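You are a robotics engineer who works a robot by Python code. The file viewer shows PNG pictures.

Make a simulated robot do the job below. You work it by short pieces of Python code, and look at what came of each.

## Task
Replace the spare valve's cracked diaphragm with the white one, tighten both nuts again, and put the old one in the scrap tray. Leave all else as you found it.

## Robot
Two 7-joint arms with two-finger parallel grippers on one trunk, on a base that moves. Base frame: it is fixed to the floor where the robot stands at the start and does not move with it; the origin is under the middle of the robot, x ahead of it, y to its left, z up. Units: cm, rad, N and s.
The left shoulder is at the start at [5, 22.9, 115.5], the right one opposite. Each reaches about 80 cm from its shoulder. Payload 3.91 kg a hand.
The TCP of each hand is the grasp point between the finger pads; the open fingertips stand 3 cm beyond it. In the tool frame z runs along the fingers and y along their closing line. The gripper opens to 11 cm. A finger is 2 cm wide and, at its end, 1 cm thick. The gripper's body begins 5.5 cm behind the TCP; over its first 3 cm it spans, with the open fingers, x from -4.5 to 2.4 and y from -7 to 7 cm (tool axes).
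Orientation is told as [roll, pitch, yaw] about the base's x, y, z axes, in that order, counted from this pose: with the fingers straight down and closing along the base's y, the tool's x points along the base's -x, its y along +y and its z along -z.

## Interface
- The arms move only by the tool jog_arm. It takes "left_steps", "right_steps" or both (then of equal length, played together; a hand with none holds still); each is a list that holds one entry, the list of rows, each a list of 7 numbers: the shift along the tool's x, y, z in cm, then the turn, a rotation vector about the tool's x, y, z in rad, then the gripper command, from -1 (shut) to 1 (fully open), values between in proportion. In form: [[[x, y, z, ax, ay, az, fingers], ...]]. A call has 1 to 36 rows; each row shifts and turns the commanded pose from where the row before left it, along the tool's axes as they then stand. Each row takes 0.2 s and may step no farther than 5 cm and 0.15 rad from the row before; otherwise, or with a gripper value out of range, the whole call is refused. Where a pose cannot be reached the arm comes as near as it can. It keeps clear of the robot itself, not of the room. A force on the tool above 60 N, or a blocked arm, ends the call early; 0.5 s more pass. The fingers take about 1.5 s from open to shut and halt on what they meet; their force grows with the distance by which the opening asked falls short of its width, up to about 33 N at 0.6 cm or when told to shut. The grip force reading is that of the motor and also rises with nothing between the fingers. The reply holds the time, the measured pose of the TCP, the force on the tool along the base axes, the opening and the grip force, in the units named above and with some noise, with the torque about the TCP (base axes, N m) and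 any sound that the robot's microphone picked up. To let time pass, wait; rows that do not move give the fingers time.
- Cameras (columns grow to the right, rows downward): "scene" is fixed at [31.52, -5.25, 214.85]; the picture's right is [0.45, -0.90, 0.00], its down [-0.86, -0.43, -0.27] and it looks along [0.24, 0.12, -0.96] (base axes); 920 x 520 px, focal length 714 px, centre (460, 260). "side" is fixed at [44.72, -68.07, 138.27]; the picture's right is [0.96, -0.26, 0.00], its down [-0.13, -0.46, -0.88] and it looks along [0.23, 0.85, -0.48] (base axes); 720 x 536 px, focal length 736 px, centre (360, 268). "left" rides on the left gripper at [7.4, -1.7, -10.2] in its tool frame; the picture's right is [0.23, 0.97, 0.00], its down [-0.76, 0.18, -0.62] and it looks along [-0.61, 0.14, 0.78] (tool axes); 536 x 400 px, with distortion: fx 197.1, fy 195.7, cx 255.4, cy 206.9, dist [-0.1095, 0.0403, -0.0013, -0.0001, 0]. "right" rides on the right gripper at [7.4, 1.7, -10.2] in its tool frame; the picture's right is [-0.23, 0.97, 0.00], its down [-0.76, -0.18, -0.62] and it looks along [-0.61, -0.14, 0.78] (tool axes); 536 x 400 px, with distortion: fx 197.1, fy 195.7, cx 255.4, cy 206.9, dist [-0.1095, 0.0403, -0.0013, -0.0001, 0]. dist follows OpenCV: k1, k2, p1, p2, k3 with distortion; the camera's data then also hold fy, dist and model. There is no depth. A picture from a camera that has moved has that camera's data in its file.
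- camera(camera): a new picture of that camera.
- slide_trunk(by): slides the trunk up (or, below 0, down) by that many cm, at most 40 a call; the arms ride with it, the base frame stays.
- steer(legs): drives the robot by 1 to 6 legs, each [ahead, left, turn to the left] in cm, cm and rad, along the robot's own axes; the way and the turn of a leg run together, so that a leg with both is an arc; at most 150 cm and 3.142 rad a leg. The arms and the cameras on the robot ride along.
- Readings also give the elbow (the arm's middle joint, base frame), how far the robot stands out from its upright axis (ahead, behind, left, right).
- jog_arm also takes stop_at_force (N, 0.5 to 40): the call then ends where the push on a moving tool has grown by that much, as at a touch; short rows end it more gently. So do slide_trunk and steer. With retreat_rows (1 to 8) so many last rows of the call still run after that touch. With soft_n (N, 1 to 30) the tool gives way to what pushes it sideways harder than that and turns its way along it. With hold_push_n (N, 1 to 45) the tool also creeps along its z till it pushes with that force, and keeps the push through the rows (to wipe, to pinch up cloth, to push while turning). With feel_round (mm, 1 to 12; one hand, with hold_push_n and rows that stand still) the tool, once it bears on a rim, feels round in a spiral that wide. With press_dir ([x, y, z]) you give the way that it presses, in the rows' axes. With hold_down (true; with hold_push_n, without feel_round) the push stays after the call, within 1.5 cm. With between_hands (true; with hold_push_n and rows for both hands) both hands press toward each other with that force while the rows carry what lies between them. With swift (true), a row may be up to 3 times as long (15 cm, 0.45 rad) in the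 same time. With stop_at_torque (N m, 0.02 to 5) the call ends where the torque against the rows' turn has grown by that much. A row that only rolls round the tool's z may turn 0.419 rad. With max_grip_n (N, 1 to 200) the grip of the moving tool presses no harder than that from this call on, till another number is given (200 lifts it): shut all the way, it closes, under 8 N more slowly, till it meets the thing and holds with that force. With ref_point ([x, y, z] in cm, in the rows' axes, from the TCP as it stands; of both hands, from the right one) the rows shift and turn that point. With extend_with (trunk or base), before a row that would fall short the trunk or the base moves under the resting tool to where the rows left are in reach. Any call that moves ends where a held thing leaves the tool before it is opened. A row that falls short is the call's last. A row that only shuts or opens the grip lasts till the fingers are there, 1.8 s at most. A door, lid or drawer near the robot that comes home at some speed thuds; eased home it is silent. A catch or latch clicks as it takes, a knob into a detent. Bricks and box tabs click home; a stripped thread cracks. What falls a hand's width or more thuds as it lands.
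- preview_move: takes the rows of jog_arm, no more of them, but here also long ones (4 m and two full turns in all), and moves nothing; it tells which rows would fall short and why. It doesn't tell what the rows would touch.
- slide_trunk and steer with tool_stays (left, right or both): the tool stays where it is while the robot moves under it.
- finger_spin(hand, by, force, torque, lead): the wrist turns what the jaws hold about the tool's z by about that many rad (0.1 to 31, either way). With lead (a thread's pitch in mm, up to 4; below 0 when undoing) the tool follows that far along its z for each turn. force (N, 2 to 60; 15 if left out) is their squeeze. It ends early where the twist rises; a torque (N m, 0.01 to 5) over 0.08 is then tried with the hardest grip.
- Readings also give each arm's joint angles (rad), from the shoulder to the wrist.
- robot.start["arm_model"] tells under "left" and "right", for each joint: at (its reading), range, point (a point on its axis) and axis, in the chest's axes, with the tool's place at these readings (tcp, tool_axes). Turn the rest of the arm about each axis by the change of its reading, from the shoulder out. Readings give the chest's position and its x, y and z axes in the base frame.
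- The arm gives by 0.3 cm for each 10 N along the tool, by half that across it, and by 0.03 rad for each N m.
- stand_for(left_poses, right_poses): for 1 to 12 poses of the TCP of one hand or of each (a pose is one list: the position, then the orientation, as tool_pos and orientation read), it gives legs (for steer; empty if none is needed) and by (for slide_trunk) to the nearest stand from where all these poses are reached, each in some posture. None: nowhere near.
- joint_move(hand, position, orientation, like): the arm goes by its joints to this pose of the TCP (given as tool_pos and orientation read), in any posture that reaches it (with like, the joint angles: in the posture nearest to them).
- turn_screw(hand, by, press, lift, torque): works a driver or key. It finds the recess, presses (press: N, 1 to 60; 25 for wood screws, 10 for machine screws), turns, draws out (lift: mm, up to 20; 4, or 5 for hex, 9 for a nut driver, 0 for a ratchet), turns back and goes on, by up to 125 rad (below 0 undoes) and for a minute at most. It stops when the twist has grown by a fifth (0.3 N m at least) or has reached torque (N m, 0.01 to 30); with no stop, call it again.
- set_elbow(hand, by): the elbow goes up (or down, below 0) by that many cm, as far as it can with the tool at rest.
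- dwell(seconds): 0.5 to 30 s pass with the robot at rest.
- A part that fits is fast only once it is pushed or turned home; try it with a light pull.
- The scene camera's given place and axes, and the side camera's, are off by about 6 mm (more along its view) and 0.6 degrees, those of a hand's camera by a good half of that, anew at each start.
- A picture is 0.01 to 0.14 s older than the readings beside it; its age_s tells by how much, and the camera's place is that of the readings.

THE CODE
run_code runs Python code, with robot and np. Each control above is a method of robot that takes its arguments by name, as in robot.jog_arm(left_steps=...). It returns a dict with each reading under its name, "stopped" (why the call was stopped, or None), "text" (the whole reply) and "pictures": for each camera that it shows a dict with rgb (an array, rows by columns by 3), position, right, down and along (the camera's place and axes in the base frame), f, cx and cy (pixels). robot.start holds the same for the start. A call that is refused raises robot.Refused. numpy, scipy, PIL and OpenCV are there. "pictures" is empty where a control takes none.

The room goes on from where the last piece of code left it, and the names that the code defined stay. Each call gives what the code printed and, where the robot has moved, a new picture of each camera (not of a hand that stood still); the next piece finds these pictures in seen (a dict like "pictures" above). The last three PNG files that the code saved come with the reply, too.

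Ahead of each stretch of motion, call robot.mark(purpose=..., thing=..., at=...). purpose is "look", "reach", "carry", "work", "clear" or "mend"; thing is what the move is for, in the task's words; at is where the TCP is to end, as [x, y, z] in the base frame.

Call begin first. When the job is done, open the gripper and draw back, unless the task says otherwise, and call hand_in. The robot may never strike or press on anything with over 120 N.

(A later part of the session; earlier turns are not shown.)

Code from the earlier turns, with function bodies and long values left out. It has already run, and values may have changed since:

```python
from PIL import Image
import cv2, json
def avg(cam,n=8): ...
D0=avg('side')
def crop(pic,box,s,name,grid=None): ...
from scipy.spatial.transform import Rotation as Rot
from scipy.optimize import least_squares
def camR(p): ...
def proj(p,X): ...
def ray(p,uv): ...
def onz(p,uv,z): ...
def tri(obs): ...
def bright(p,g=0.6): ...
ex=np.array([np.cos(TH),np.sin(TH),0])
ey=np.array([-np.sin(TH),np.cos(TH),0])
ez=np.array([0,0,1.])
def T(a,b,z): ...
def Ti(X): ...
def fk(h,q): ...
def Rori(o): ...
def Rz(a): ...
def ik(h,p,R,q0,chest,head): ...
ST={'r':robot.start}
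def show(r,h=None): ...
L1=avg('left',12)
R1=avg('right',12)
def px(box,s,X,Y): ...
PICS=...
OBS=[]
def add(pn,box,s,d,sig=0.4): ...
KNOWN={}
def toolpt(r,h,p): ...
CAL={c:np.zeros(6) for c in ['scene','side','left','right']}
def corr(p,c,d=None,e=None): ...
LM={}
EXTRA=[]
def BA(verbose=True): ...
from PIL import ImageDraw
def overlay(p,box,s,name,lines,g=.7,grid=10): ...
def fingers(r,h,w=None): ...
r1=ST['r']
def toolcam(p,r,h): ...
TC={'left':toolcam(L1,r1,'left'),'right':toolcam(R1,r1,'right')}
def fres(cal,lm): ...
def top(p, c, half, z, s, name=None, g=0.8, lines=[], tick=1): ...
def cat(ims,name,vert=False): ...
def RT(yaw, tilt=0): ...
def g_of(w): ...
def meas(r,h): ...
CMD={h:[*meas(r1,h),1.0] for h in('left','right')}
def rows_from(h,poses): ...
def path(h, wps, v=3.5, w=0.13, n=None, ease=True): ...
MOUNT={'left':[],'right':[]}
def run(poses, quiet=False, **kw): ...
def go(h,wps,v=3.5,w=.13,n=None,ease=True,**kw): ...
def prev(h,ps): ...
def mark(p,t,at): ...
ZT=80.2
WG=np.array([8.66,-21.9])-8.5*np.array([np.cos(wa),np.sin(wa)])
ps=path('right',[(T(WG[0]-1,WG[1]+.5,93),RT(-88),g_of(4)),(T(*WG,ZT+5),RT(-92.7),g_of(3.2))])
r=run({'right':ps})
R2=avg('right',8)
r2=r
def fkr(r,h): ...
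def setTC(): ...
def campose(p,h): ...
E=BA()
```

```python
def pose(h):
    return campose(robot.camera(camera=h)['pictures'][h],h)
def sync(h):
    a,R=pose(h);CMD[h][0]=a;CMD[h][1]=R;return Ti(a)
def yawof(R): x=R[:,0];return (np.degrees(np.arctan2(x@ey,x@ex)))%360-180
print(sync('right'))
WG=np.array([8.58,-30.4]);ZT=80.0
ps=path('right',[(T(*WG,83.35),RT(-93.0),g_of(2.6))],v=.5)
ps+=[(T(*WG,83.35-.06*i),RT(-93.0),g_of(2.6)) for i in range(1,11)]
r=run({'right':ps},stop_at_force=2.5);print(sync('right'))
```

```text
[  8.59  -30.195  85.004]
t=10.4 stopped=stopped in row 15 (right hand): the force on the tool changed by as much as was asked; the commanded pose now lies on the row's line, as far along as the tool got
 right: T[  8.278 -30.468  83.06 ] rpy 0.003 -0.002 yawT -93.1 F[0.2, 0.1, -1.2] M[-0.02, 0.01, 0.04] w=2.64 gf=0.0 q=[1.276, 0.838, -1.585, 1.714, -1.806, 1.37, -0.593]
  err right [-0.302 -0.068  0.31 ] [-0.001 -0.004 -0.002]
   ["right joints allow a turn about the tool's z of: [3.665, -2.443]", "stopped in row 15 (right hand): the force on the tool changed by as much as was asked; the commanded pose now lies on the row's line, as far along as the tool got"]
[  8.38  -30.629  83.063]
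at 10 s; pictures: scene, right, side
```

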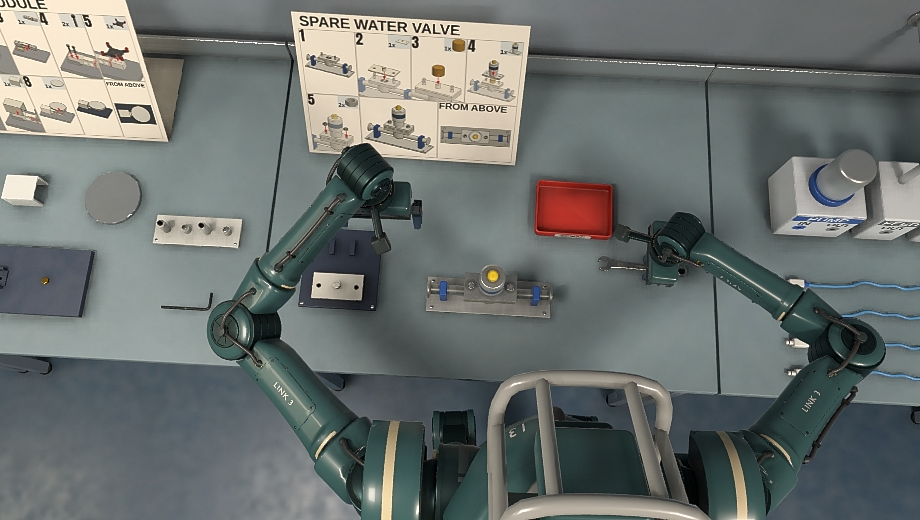

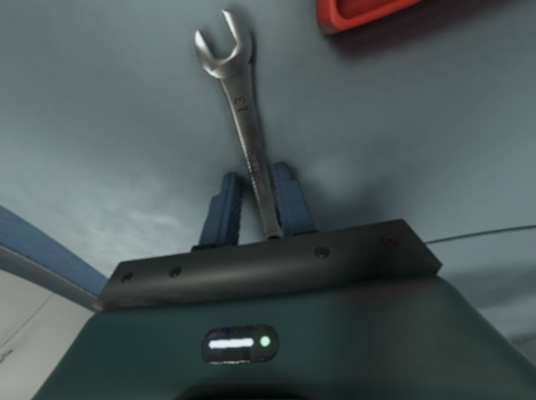

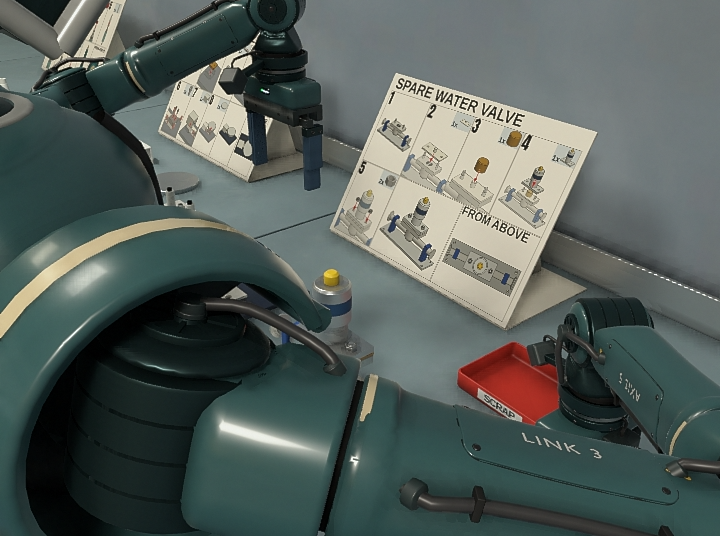

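```python
R3=avg('right',6);PICS['R3']=(R3,'right')
overlay(corr(R3,'right'),(180,0,320,240),5,'a.png',fingers(ST['r'],'right'))
CMD['right'][1]=RT(-93.0)
p0=CMD['right'][0]+0.15*ex+0.04*ez
r=run({'right':[(p0,RT(-93.0),g_of(2.0)),(p0,RT(-93.0),-1),(p0,RT(-93.0),-1),(p0,RT(-93.0),-1)]});print(Ti(pose('right')[0]))
```

```text
t=11.5 stopped=None
 right: T[  8.461 -30.547  83.01 ] rpy 0.003 -0.004 yawT -93.1 F[-0.1, 0.0, -0.5] M[0.0, 0.01, 0.01] w=1.22 gf=32.5 q=[1.276, 0.836, -1.585, 1.709, -1.805, 1.37, -0.595]
  err right [-0.069  0.082 -0.093] [-0.003 -0.004 -0.002]
   ["right joints allow a turn about the tool's z of: [3.665, -2.443]"]
[  8.41  -30.801  83.051]
at 12 s; pictures: scene, right, side, a.png
```

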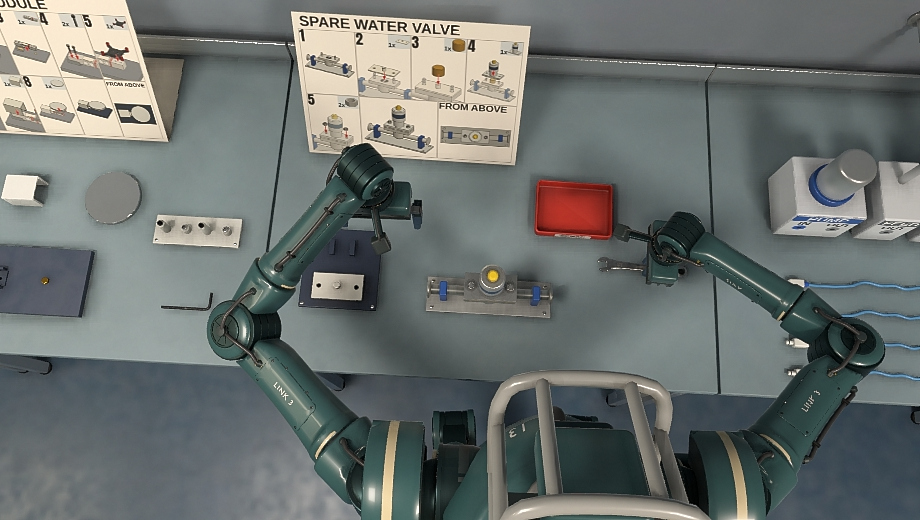

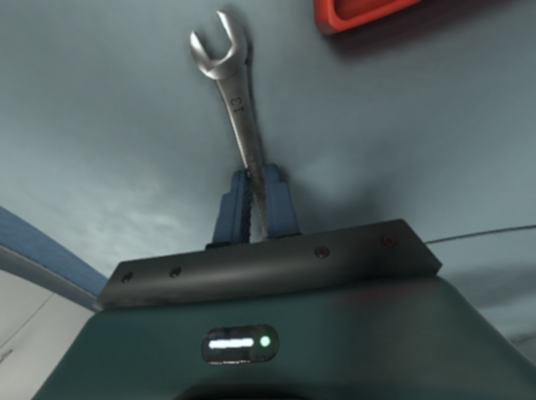

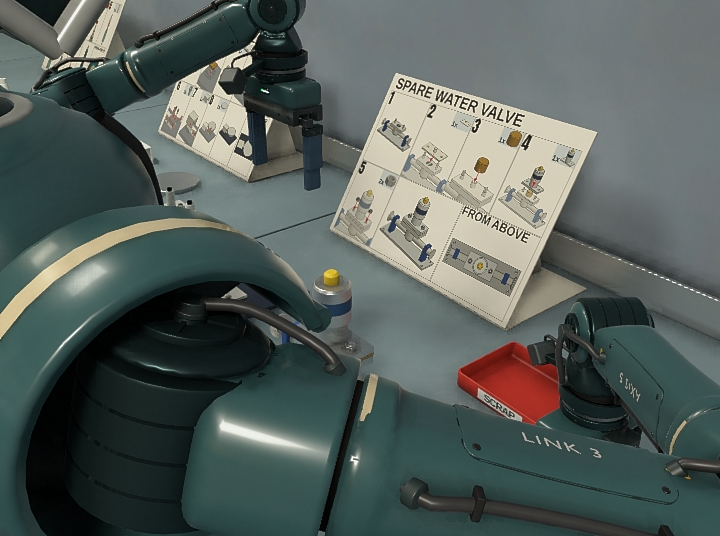

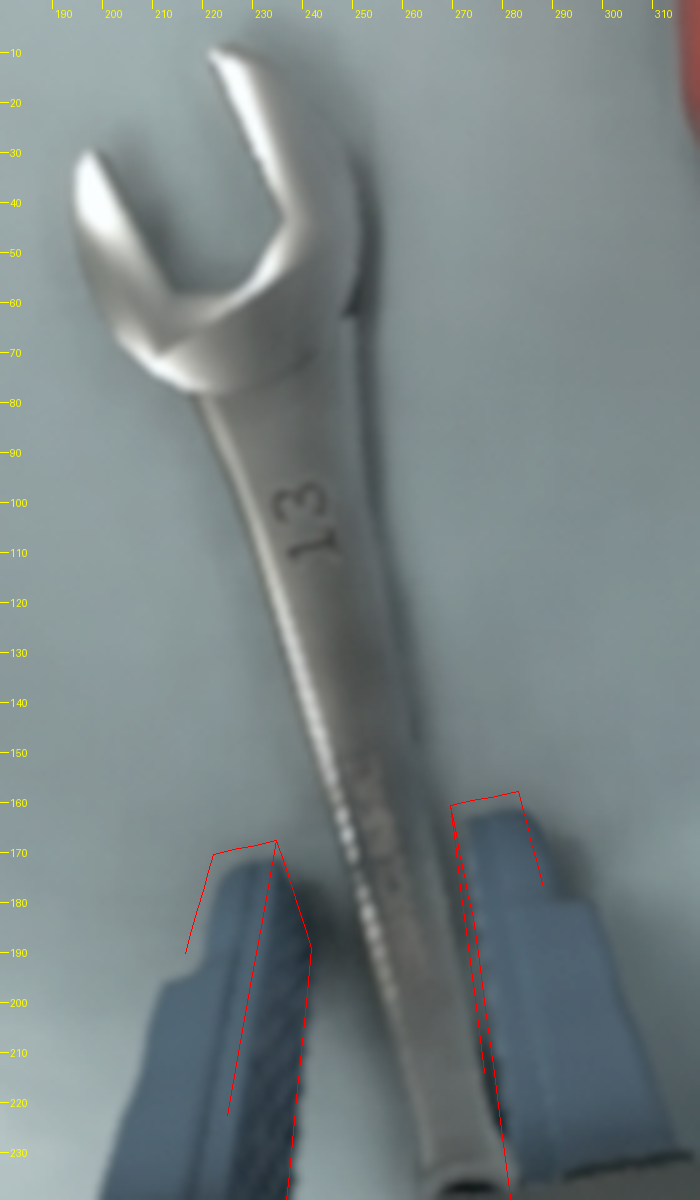

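```python
R4=avg('right',8)
def tcam(p,h):
    q=dict(TC[h]);q['rgb']=p['rgb'];return corr(q,h)
def ttop(p,h,c,half,z,s,name=None,g=.8,lines=[],tick=1):
    # view in tool coords on the plane tool z: up=+x, right=+y
    q=tcam(p,h);a=np.arange(c[0]+half[0],c[0]-half[0],-1/s);b=np.arange(c[1]-half[1],c[1]+half[1],1/s)
    A,B=np.meshgrid(a,b,indexing='ij');X=np.stack([A,B,np.full_like(A,z)],-1)
    uv=proj(q,X.reshape(-1,3)).reshape(A.shape+(2,)).astype(np.float32)
    im=cv2.remap(q['rgb'].astype(np.float32),uv[...,0],uv[...,1],cv2.INTER_CUBIC,borderMode=cv2.BORDER_REPLICATE)
    lo,hi=np.percentile(im,[.3,99]);im=(255*np.clip((im-lo)/(hi-lo),0,1)**g).astype(np.uint8)
    im=Image.fromarray(im);d=ImageDraw.Draw(im);f=lambda u,v:((v-b[0])*s,(a[0]-u)*s)
    for u in np.arange(np.ceil(a[-1]/tick)*tick,a[0],tick): d.line([(0,f(u,0)[1]),(8,f(u,0)[1])],fill=(255,255,0));d.text((10,f(u,0)[1]-5),f'{u:g}',fill=(255,255,0))
    for v in np.arange(np.ceil(b[0]/tick)*tick,b[-1],tick): d.line([(f(0,v)[0],0),(f(0,v)[0],8)],fill=(255,255,0));d.text((f(0,v)[0]+2,8),f'{v:g}',fill=(255,255,0))
    for L in lines:
        col=(255,0,0)
        if isinstance(L,tuple): L,col=L
        d.line([f(*q_[:2]) for q_ in L],fill=col)
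    if name: im.save(name)
    return im
cat([ttop(R4,'right',(4.5,0),(6,2),2.5,80),ttop(R4,'right',(8.5,0),(2,2),2.5,240,tick=.5)],'a.png')
def hexl(c,ang,af=1.3): return [np.array(c[:2])+af/np.sqrt(3)*np.array([np.cos(np.radians(ang+60*i)),np.sin(np.radians(ang+60*i))]) for i in range(7)]
crop(D0,(338,335,364,358),36,'b.png',5)
```

```text
at 12 s; pictures: a.png, b.png
```

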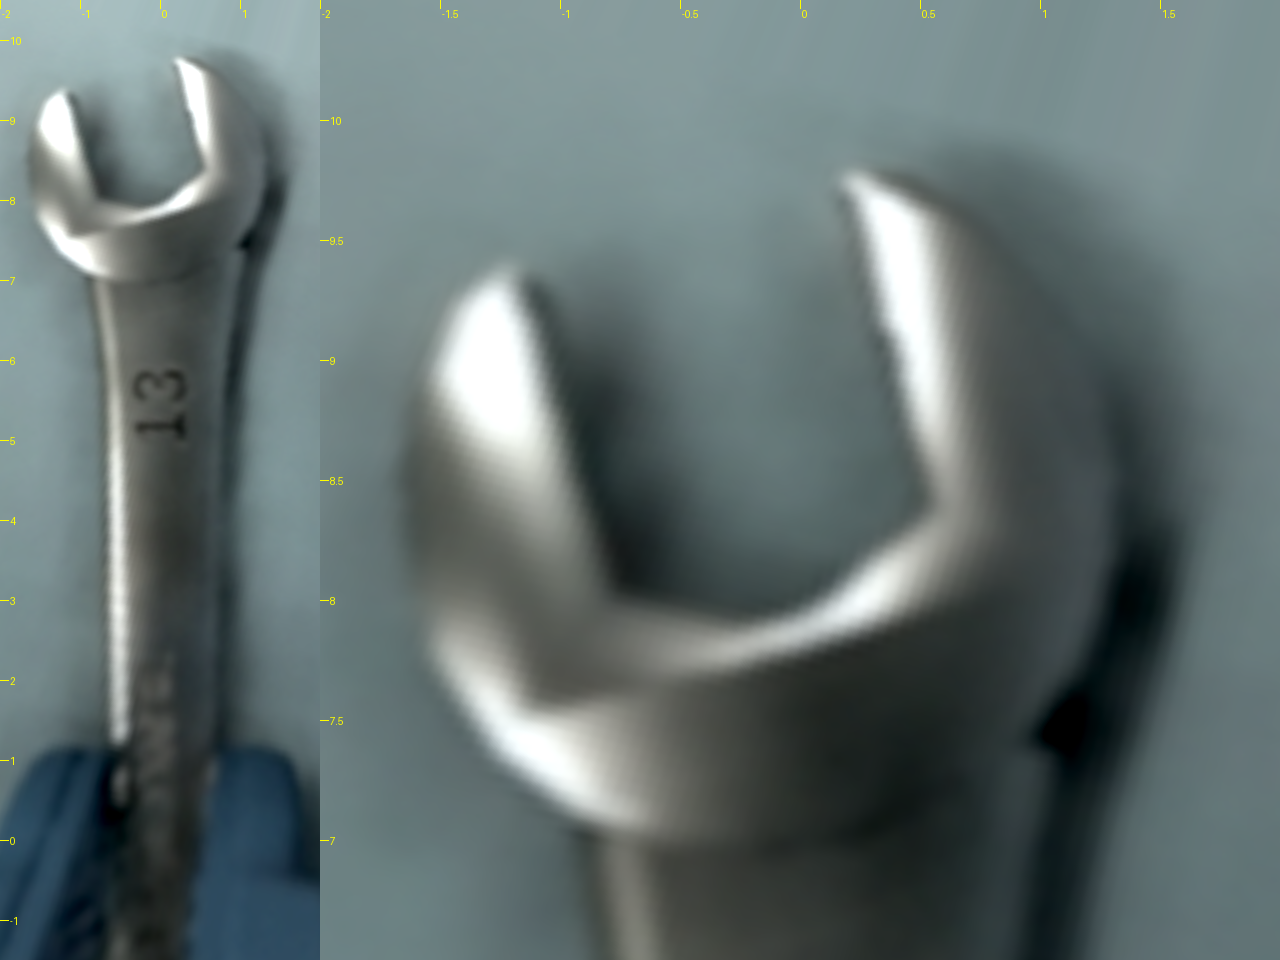

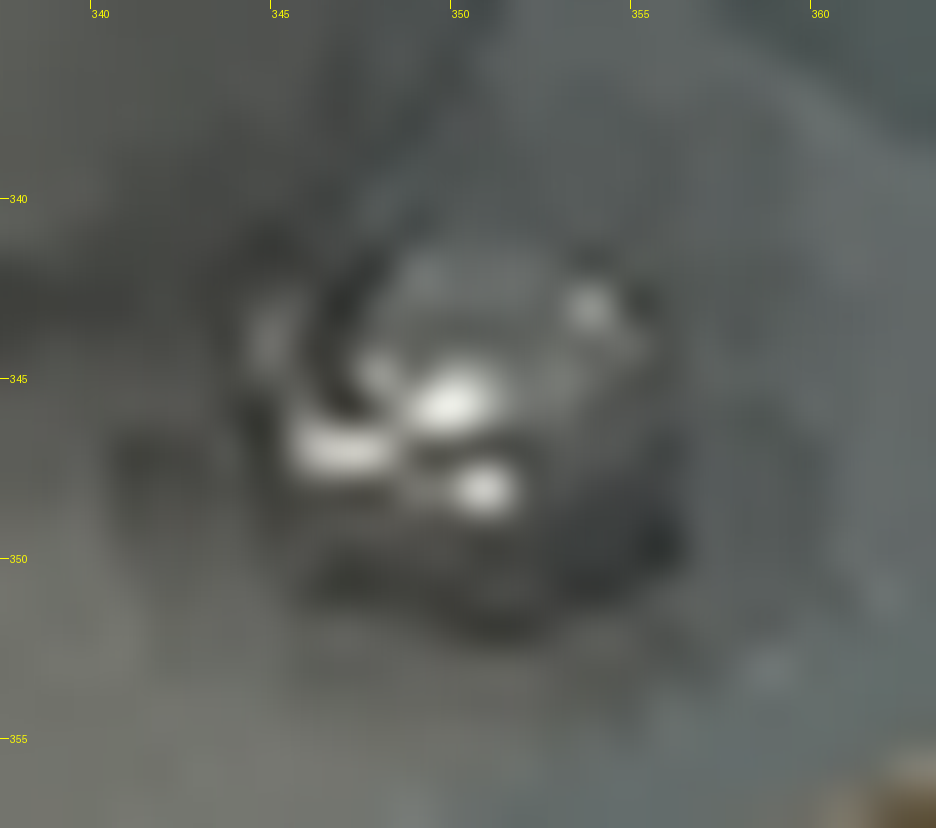

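```python
WHOME=(Ti(CMD['right'][0]),-93.0)
J=np.array([8.69,-0.27,3.03]);JA=15.0
def wpose(c,phi,zb,back=0,side=0):
    # tool pose that puts the jaw at nut centre c, opening toward phi, underside at zb
    R=RT(phi-JA-180);d=np.array([np.cos(np.radians(phi)),np.sin(np.radians(phi))]);n=np.array([-d[1],d[0]])
    q=np.array(c[:2])-back*d+side*n
    return T(q[0],q[1],zb)-R@J,R
NR=np.array([.74,-3.42]);NL=np.array([.75,3.72]);ZF=88.66
pe,Re=wpose(NR,62,ZF+1.4,.4,-2.8)
mark('carry','wrench to the right nut',pe)
p0=CMD['right'][0]
ps=path('right',[(p0+2.5*ez,None,-1),(T(6.5,-24,93.5),RT(-105),-1),(pe,Re,-1)],v=2.5,w=.1)
r=run({'right':ps});print(Ti(pose('right')[0]))
R5=avg('right',8);PICS['R5']=(R5,'right')
top(corr(R5,'right'),(.7,-3.4),(3.2,3.2),ZF+.65,150,'a.png')
crop(bright(R5,.8),(60,0,300,170),5,'b.png',10)
```

```text
t=13.5 stopped=stopped in row 8 (right hand): the held thing left the tool; the commanded pose is now the measured one
 right: T[  5.906 -22.73   93.64 ] rpy 0.002 -0.007 yawT -108.4 F[0.9, -0.8, 0.4] M[0.01, 0.01, 0.0] w=0.0 gf=25.3 q=[1.429, 0.7, -1.471, 1.859, -1.674, 1.616, -0.075]
  err right [  8.611 -11.103   0.55 ] [-0.007 -0.001  0.429]
   ["right joints allow a turn about the tool's z of: [3.142, -2.793]", 'heard: thud', 'stopped in row 8 (right hand): the held thing left the tool; the commanded pose is now the measured one']
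[  5.975 -22.696  93.681]
code12:28: RuntimeWarning: invalid value encountered in divide
  lo,hi=np.percentile(im,[.3,99.5]);im=(255*np.clip((im-lo)/(hi-lo),0,1)**g).astype(np.uint8)
code12:28: RuntimeWarning: invalid value encountered in cast
  lo,hi=np.percentile(im,[.3,99.5]);im=(255*np.clip((im-lo)/(hi-lo),0,1)**g).astype(np.uint8)
at 14 s; pictures: scene, right, side, a.png, b.png
```

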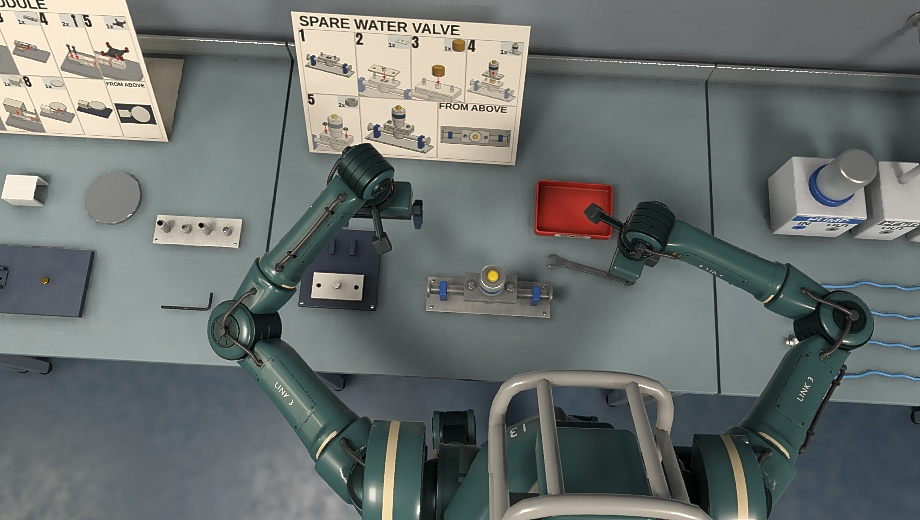

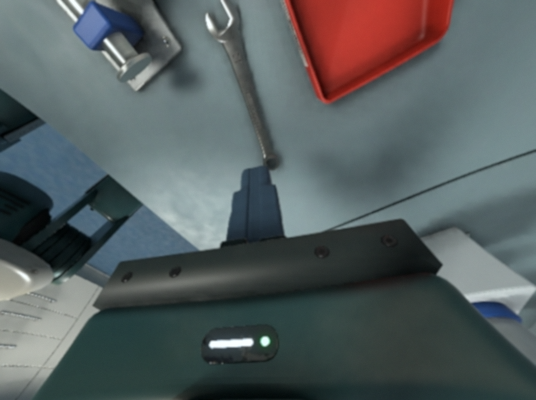

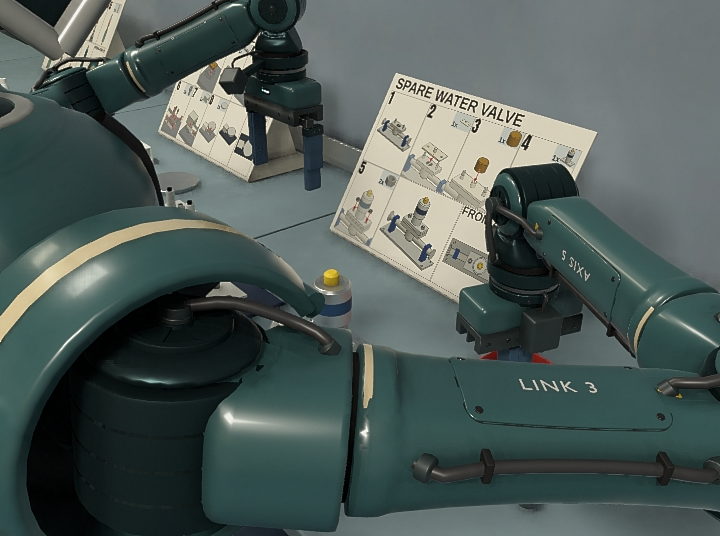

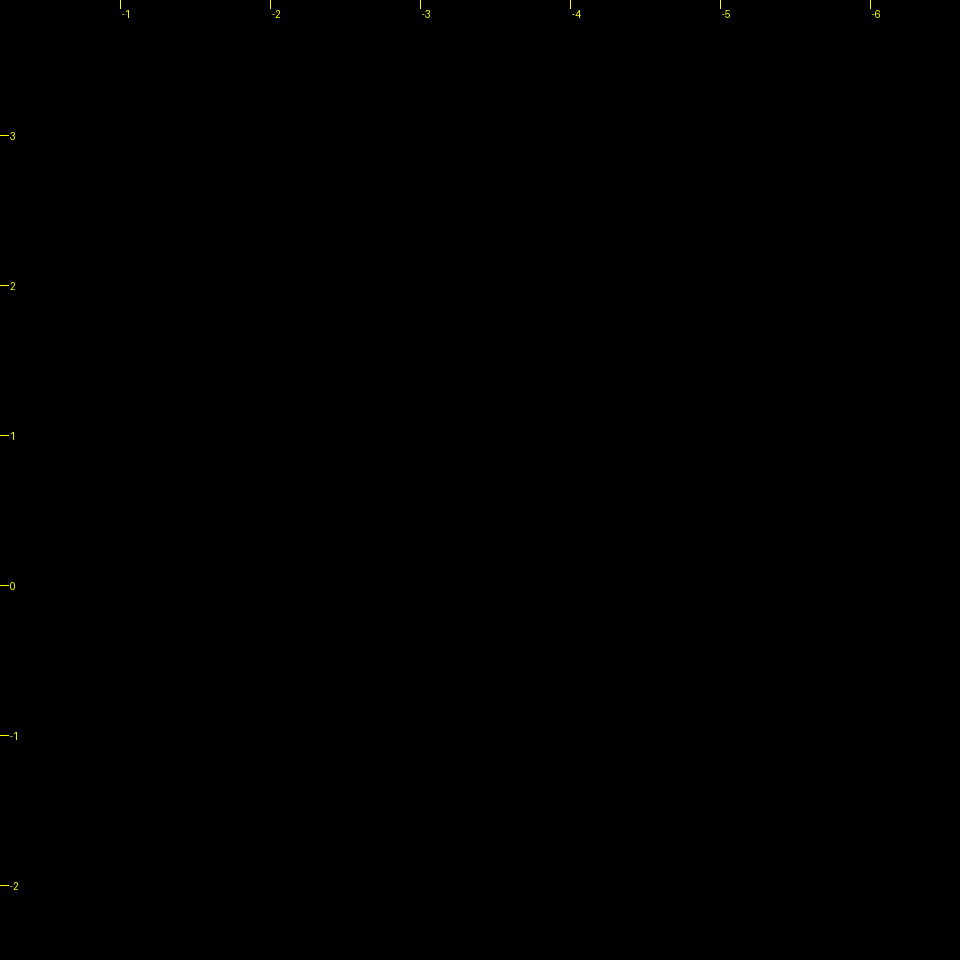

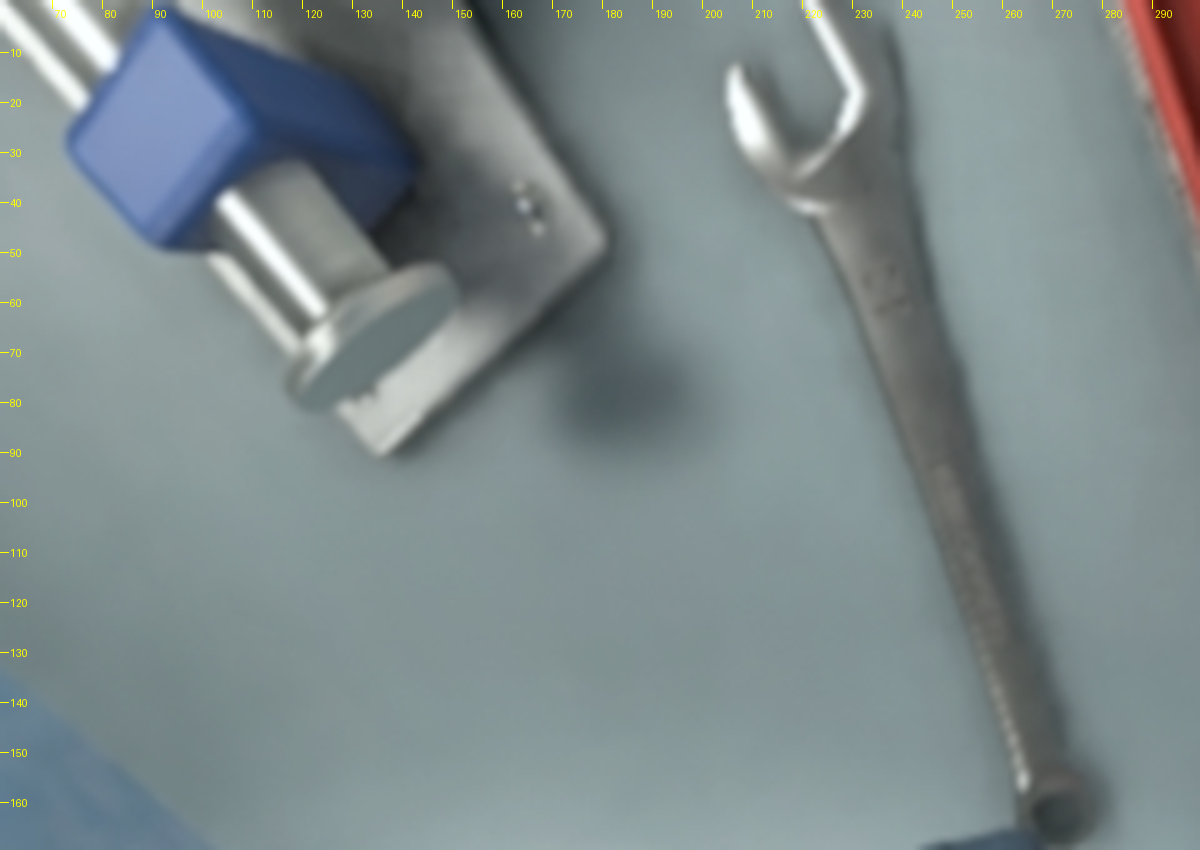

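```python
import inspect
src_noise=np.array([.07]*3+[.001]*3)
def BA(verbose=True,only=None):
    names=sorted({o[1] for o in OBS if o[1] not in KNOWN})
    names=[n for n in names if len({o[0] for o in OBS if o[1]==n})>1]
    cams=list(CAL);hp=[k for k,v in PICS.items() if v[1] in('left','right') and any(o[0]==k for o in OBS)]
    x0=[CAL[c] for c in cams]+[np.zeros(6)]*len(hp)+[LM[n] if n in LM else tri([(PICS[o[0]][0],o[2]) for o in OBS if o[1]==n])[0] for n in names]
    x0=np.concatenate(x0);n0=24+6*len(hp)
    ob=[o for o in OBS if o[1] in names or o[1] in KNOWN];by={}
    for o in ob: by.setdefault(o[0],[]).append(o)
    def f(x,det=False):
        cal={c:x[6*i:6*i+6] for i,c in enumerate(cams)};E={k:x[24+6*i:30+6*i] for i,k in enumerate(hp)}
        lm={n:x[n0+3*i:n0+3*i+3] for i,n in enumerate(names)};lm.update(KNOWN);res=[];dd=[]
        for pn,os_ in by.items():
            p,c=PICS[pn];q=corr(p,c,cal[c],E.get(pn))
            e=proj(q,[lm[o[1]] for o in os_])-np.array([o[2] for o in os_])
            res.append((e/np.array([[o[3]] for o in os_])).ravel());dd+=[(pn,o[1],a) for o,a in zip(os_,e)]
        for c in cams:
            s=(np.array([.5,.5,.9,.009,.009,.009]) if c in('scene','side') else np.array([.3,.3,.45,.005,.005,.005]));res.append(cal[c]/s)
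        for k in hp: res.append(E[k]/src_noise)
        for g in EXTRA: res.append(np.atleast_1d(g(cal,lm)))
        return (cal,lm,dd,E) if det else np.concatenate(res)
    s=least_squares(f,x0,loss='soft_l1',f_scale=2,x_scale='jac')
    cal,lm,dd,E=f(s.x,True);CAL.update(cal);LM.update(lm);ST['E']=E
    C=np.sqrt(np.diag(np.linalg.inv(s.jac.T@s.jac)))
    if verbose:
        for i,c in enumerate(cams): print(c,cal[c],'+-',C[6*i:6*i+6])
        for i,n in enumerate(names):
            if only is None or n.startswith(only): print(n,Ti(lm[n]),C[n0+3*i:n0+3*i+3])
        print('rms',np.sqrt(np.mean([a@a for _,_,a in dd])),[(p,n,a.round(1)) for p,n,a in dd if a@a>.7])
    return E
def cp(n): p,c=PICS[n];return corr(p,c,None,ST['E'].get(n))
add('R3',(180,0),5,dict(wj1=(212,50),wj2=(88,152),w13=(305,520)),.6)
add('R5',(60,0),5,dict(bFR=(607,240),bNR=(380,455),hFR=(527,208)),.6)
E=BA(only=('w','b','f','s'))
p,c=PICS['R3'];q=corr(p,c,np.zeros(6),E['R3']);a,R=campose(q,'right');print('R3 tcp',Ti(a),[R.T@(LM[k]-a) for k in('wj1','wj2','w13','wring')])
S2=avg('scene',4)
cat([top(corr(S2,'scene'),(7,-19.5),(4,10),80.45,70),top(cp('R5'),(7,-19.5),(4,10),80.45,70)],'a.png',True)
crop(bright(R4,.6),(205,130,315,250),10,'b.png',10)
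```

```text
scene [-0.328 -0.452 -0.013  0.001  0.001 -0.007] +- [0.382 0.403 0.216 0.003 0.003 0.002]
side [-0.168  0.17   0.276 -0.001  0.009 -0.003] +- [0.147 0.128 0.112 0.002 0.002 0.002]
left [ 0.045  0.032 -0.372 -0.001 -0.001 -0.003] +- [0.05  0.059 0.087 0.003 0.002 0.002]
right [-0.119 -0.027 -0.187 -0.003  0.003 -0.004] +- [0.04  0.052 0.079 0.003 0.002 0.002]
bFL [ 4.186 12.175 80.443] [0.112 0.077 0.449]
bFR [  4.278 -11.669  80.405] [0.058 0.067 0.111]
bNL [-2.63  12.122 80.474] [0.059 0.069 0.089]
bNR [ -2.559 -11.741  80.477] [0.053 0.06  0.095]
fFR [ 3.294 -4.563 88.58 ] [0.063 0.095 0.108]
fNL [-1.724  4.858 88.715] [0.059 0.099 0.102]
fNR [-1.665 -4.688 88.709] [0.056 0.092 0.102]
sL [ 0.758  3.694 89.28 ] [0.072 0.081 0.189]
sR [ 0.718 -3.429 89.499] [0.054 0.088 0.103]
w13 [  8.863 -25.12   80.51 ] [0.057 0.056 0.112]
wj1 [  9.325 -20.821  80.425] [0.056 0.06  0.119]
wj2 [  7.866 -21.175  80.524] [0.057 0.058 0.112]
wring [  8.174 -37.177  80.367] [0.097 0.132 0.205]
rms 0.38419068712086935 [('D0', 'k4', array([ 0.9, -0.1])), ('L0', 'yel', array([-0.3,  1.1])), ('R1', 'wj2', array([0.6, 1.4]))]
R3 tcp [  8.347 -30.562  83.072] [array([9.787, 0.459, 2.616]), array([ 9.357, -0.979,  2.516]), array([5.469, 0.225, 2.545]), array([-6.606,  0.173,  2.727])]
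at 14 s; pictures: a.png, b.png
```

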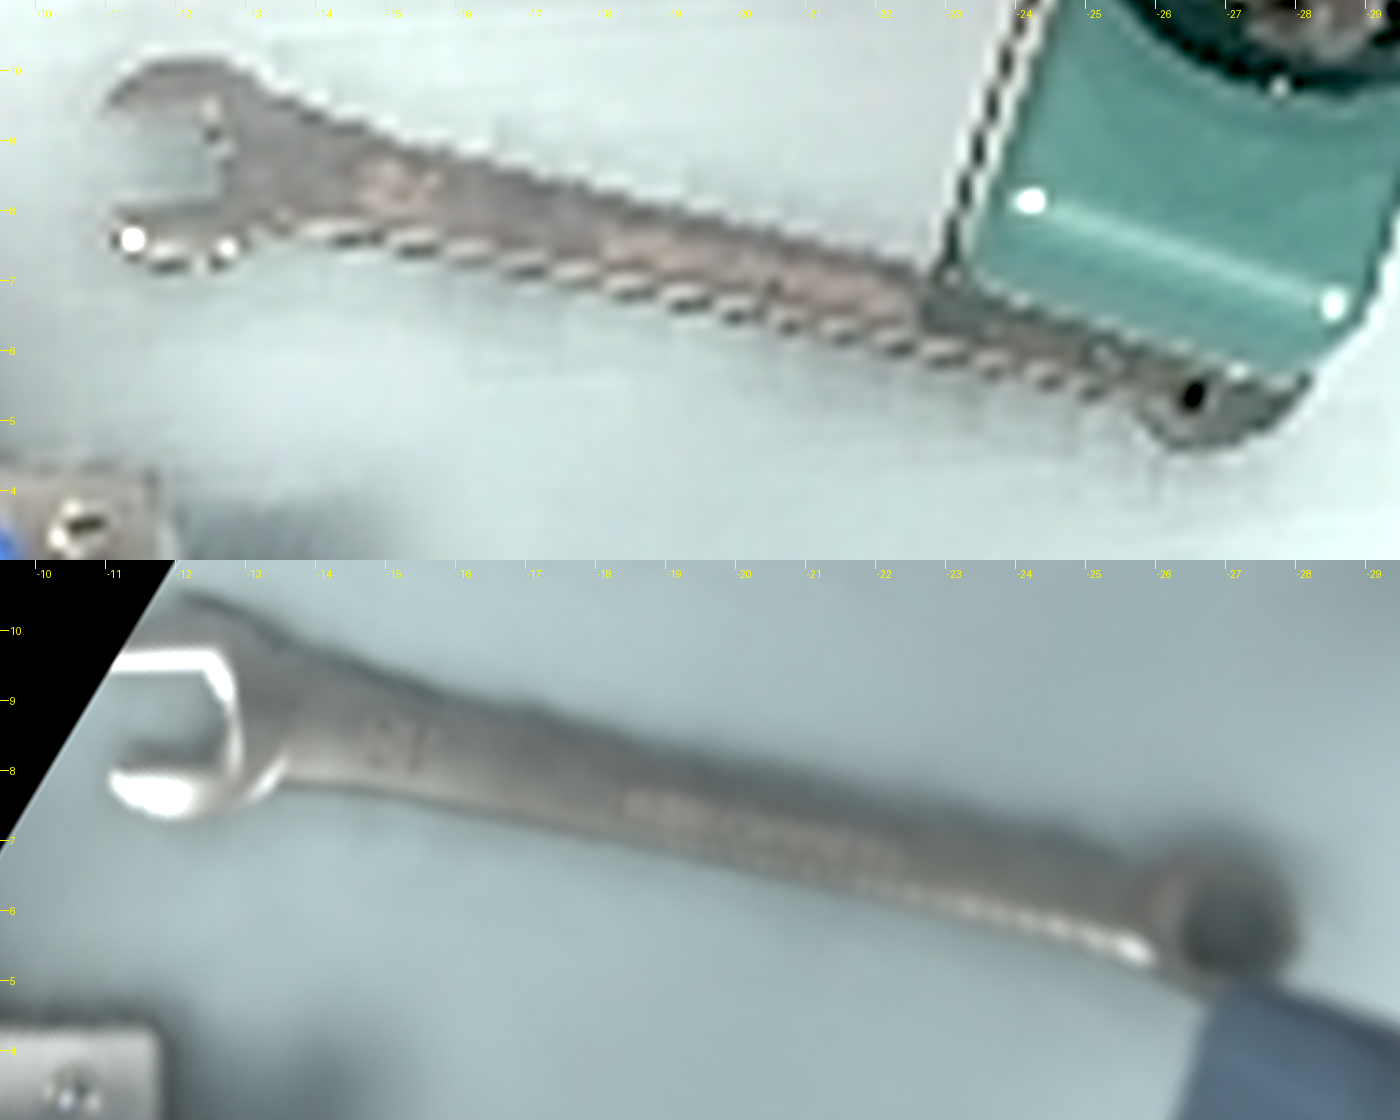

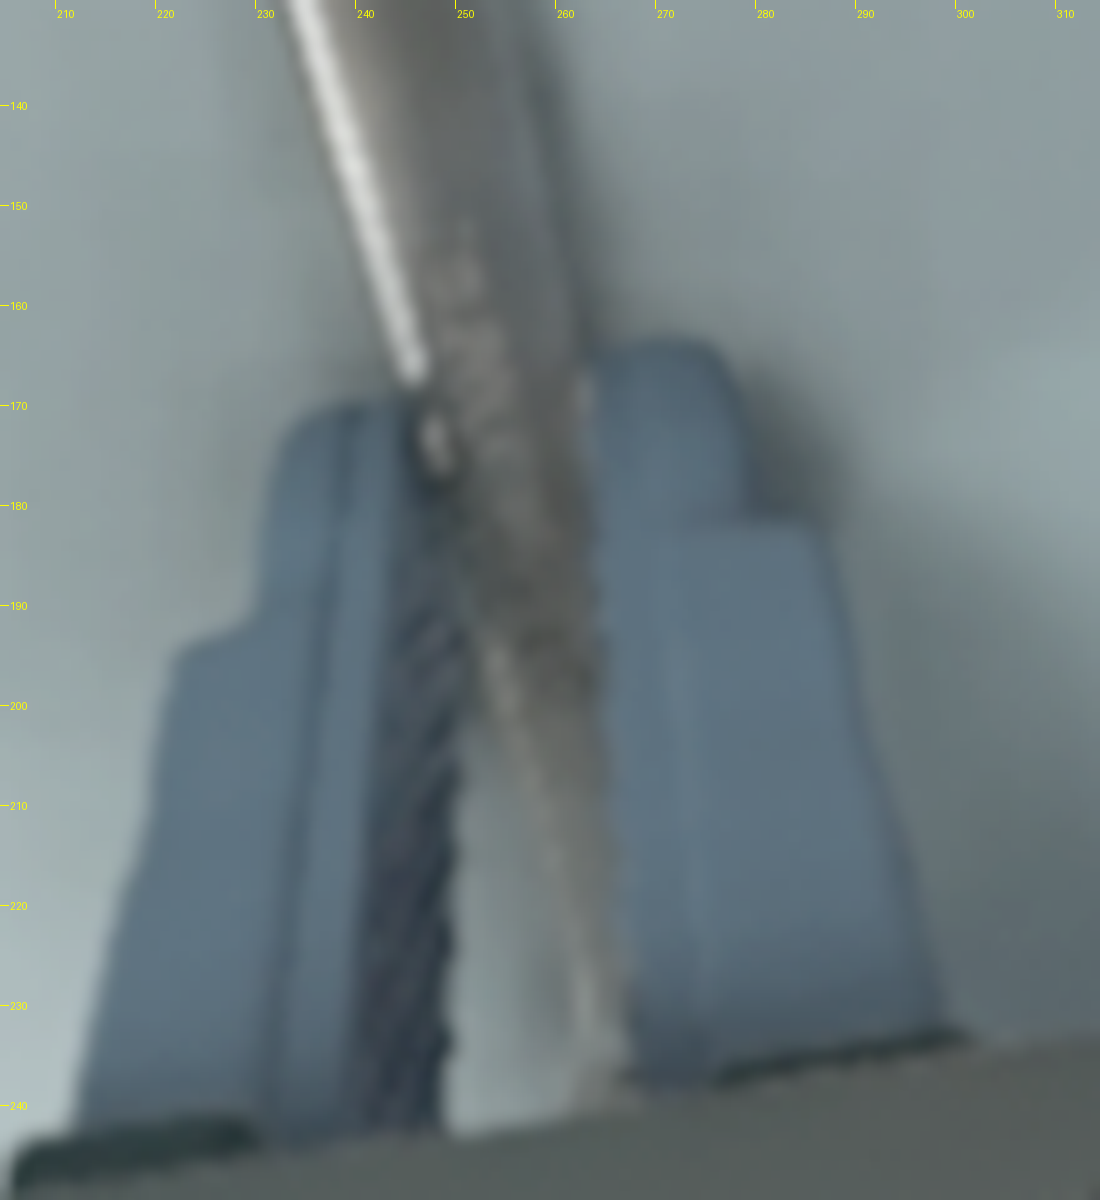

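```python
WG=np.array([7.29,-19.93]);Y=77.4-180
mark('mend','wrench (dropped)',T(*WG,83))
ps=path('right',[(T(WG[0],WG[1],86.5),RT(Y),g_of(2.8)),(T(*WG,83.6),RT(Y),g_of(2.8))],v=1.8)
r=run({'right':ps})
Rw=avg('right',4);ttop(Rw,'right',(4.5,0),(6,2.5),3.1,80,'a.png')
```

```text
t=15.6 stopped=None
 right: T[  7.179 -19.827  83.55 ] rpy 0.006 -0.003 yawT -102.8 F[1.2, -0.4, 0.0] M[0.02, 0.04, 0.0] w=3.06 gf=0.0 q=[1.272, 0.579, -1.571, 1.696, -1.845, 1.442, -0.192]
  err right [-0.111  0.103 -0.05 ] [-0.002 -0.006 -0.003]
   ["right joints allow a turn about the tool's z of: [3.316, -2.793]"]
at 16 s; pictures: scene, right, side, a.png
```

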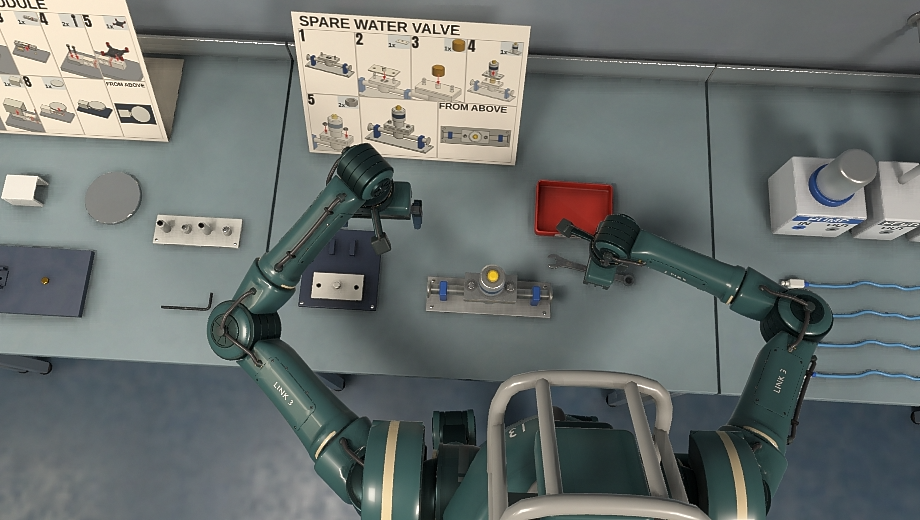

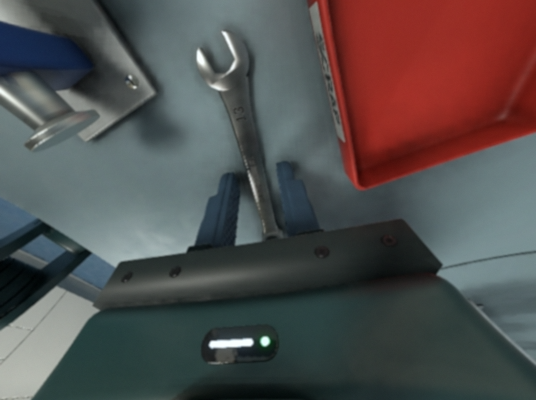

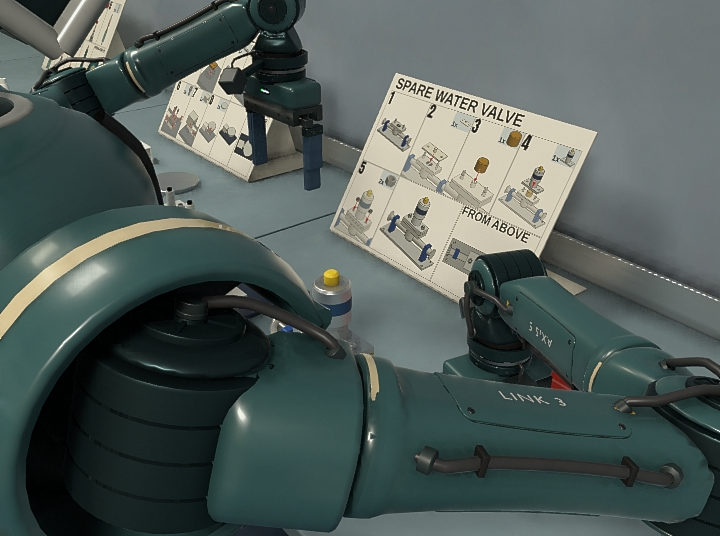

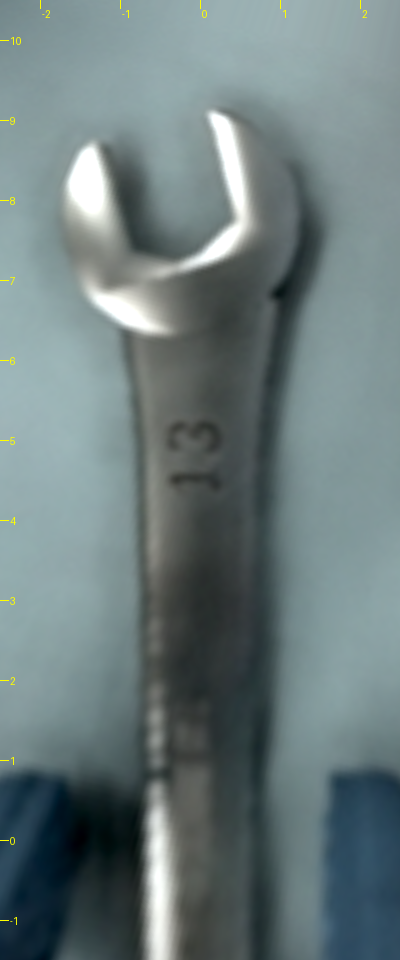

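```python
def line(h,d,n,g=None,still=0):
    p,R,g0=CMD[h];g=g0 if g is None else g;d=np.array(d,float);d=d[0]*ex+d[1]*ey+d[2]*ez
    return [(p+d*(i+1)/n,R,g) for i in range(n)]+[(p+d,R,g)]*still
r=run({'right':line('right',(0,0,-.65),4,g_of(2.4),3)});print(Ti(pose('right')[0]))
```

```text
t=17.1 stopped=None
 right: T[  7.212 -19.852  82.98 ] rpy 0.004 -0.002 yawT -102.6 F[-0.5, -0.6, 1.8] M[-0.02, 0.04, 0.02] w=2.38 gf=0.1 q=[1.262, 0.576, -1.576, 1.686, -1.854, 1.431, -0.195]
  err right [-0.078  0.078  0.03 ] [-0.001 -0.004 -0.   ]
   ["right joints allow a turn about the tool's z of: [3.316, -2.793]"]
[  7.318 -20.013  83.041]
at 17 s; pictures: scene, right, side
```

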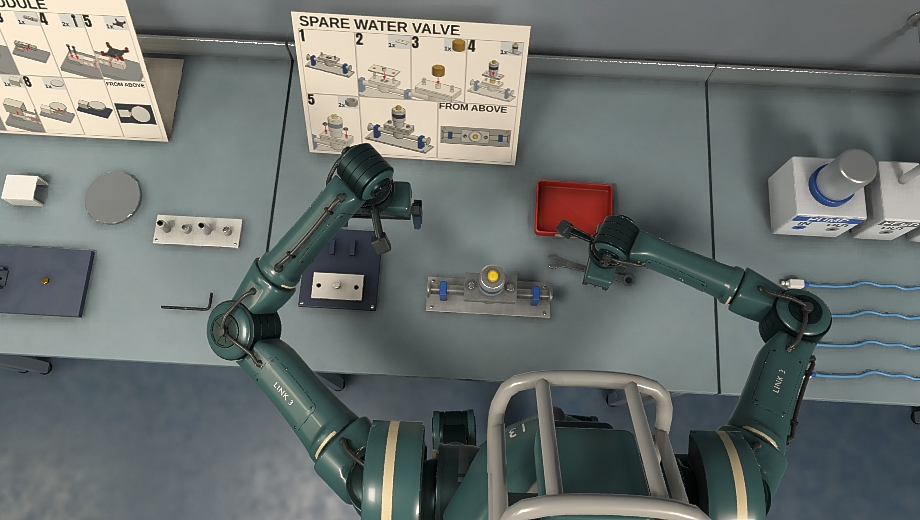

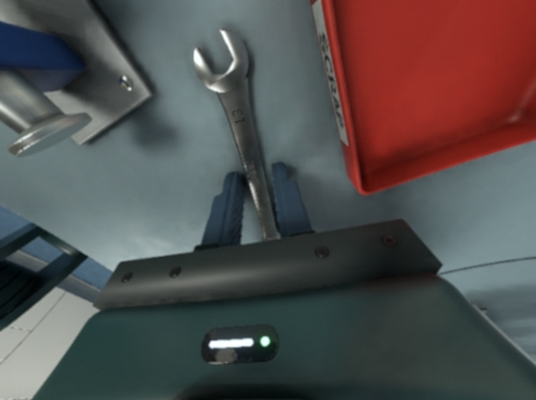

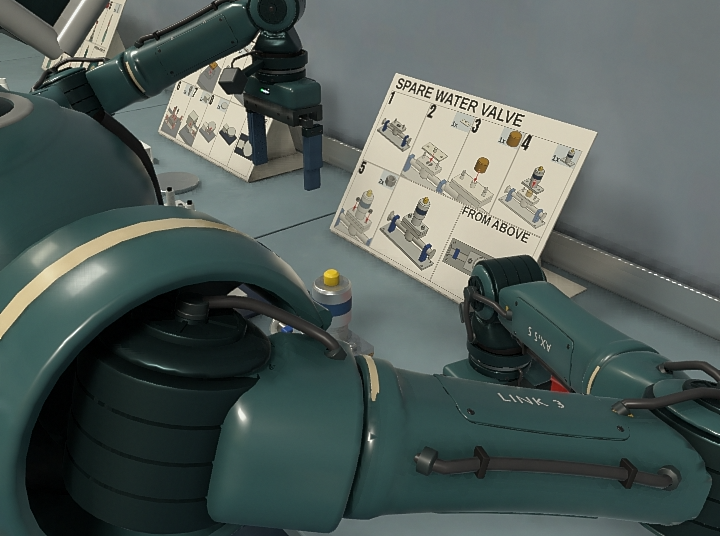

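```python
r=run({'right':line('right',(0,0,-.03),1,-1,3)},max_grip_n=20)
Wa=avg('right',4)
r=run({'right':line('right',(0,0,.8),2,-1,2)})
Wb=avg('right',4)
r=robot.dwell(seconds=1.5);show(r,'right')
Wc=avg('right',4)
cat([ttop(W,'right',(3.5,0),(6.5,2.2),2.5,80) for W in(Wa,Wb,Wc)],'a.png')
```

```text
t=18.7 stopped=None
 right: T[  7.303 -19.794  83.09 ] rpy -0.001 0.000 yawT -102.5 F[-0.2, 0.2, 2.5] M[-0.05, 0.02, 0.02] w=1.25 gf=18.1 q=[1.262, 0.572, -1.576, 1.682, -1.85, 1.431, -0.201]
  err right [0.013 0.136 0.17 ] [-0.     0.001  0.002]
   ["right joints allow a turn about the tool's z of: [3.316, -2.793]"]
t=19.6 stopped=None
 right: T[  7.277 -19.903  83.82 ] rpy -0.003 0.000 yawT -102.5 F[-0.9, 0.1, -1.2] M[-0.05, -0.01, 0.02] w=1.25 gf=19.5 q=[1.274, 0.579, -1.567, 1.695, -1.838, 1.447, -0.199]
  err right [-0.013  0.027  0.1  ] [-0.001  0.003  0.002]
   ["right joints allow a turn about the tool's z of: [3.316, -2.793]"]
t=21.1 stopped=None
 right: T[  7.291 -19.897  83.82 ] rpy -0.001 0.000 yawT -102.5 F[-0.1, 0.2, -0.3] M[0.01, 0.04, 0.01] w=1.25 gf=19.3 q=[1.274, 0.579, -1.567, 1.695, -1.838, 1.447, -0.199]
at 21 s; pictures: scene, right, side, a.png
```

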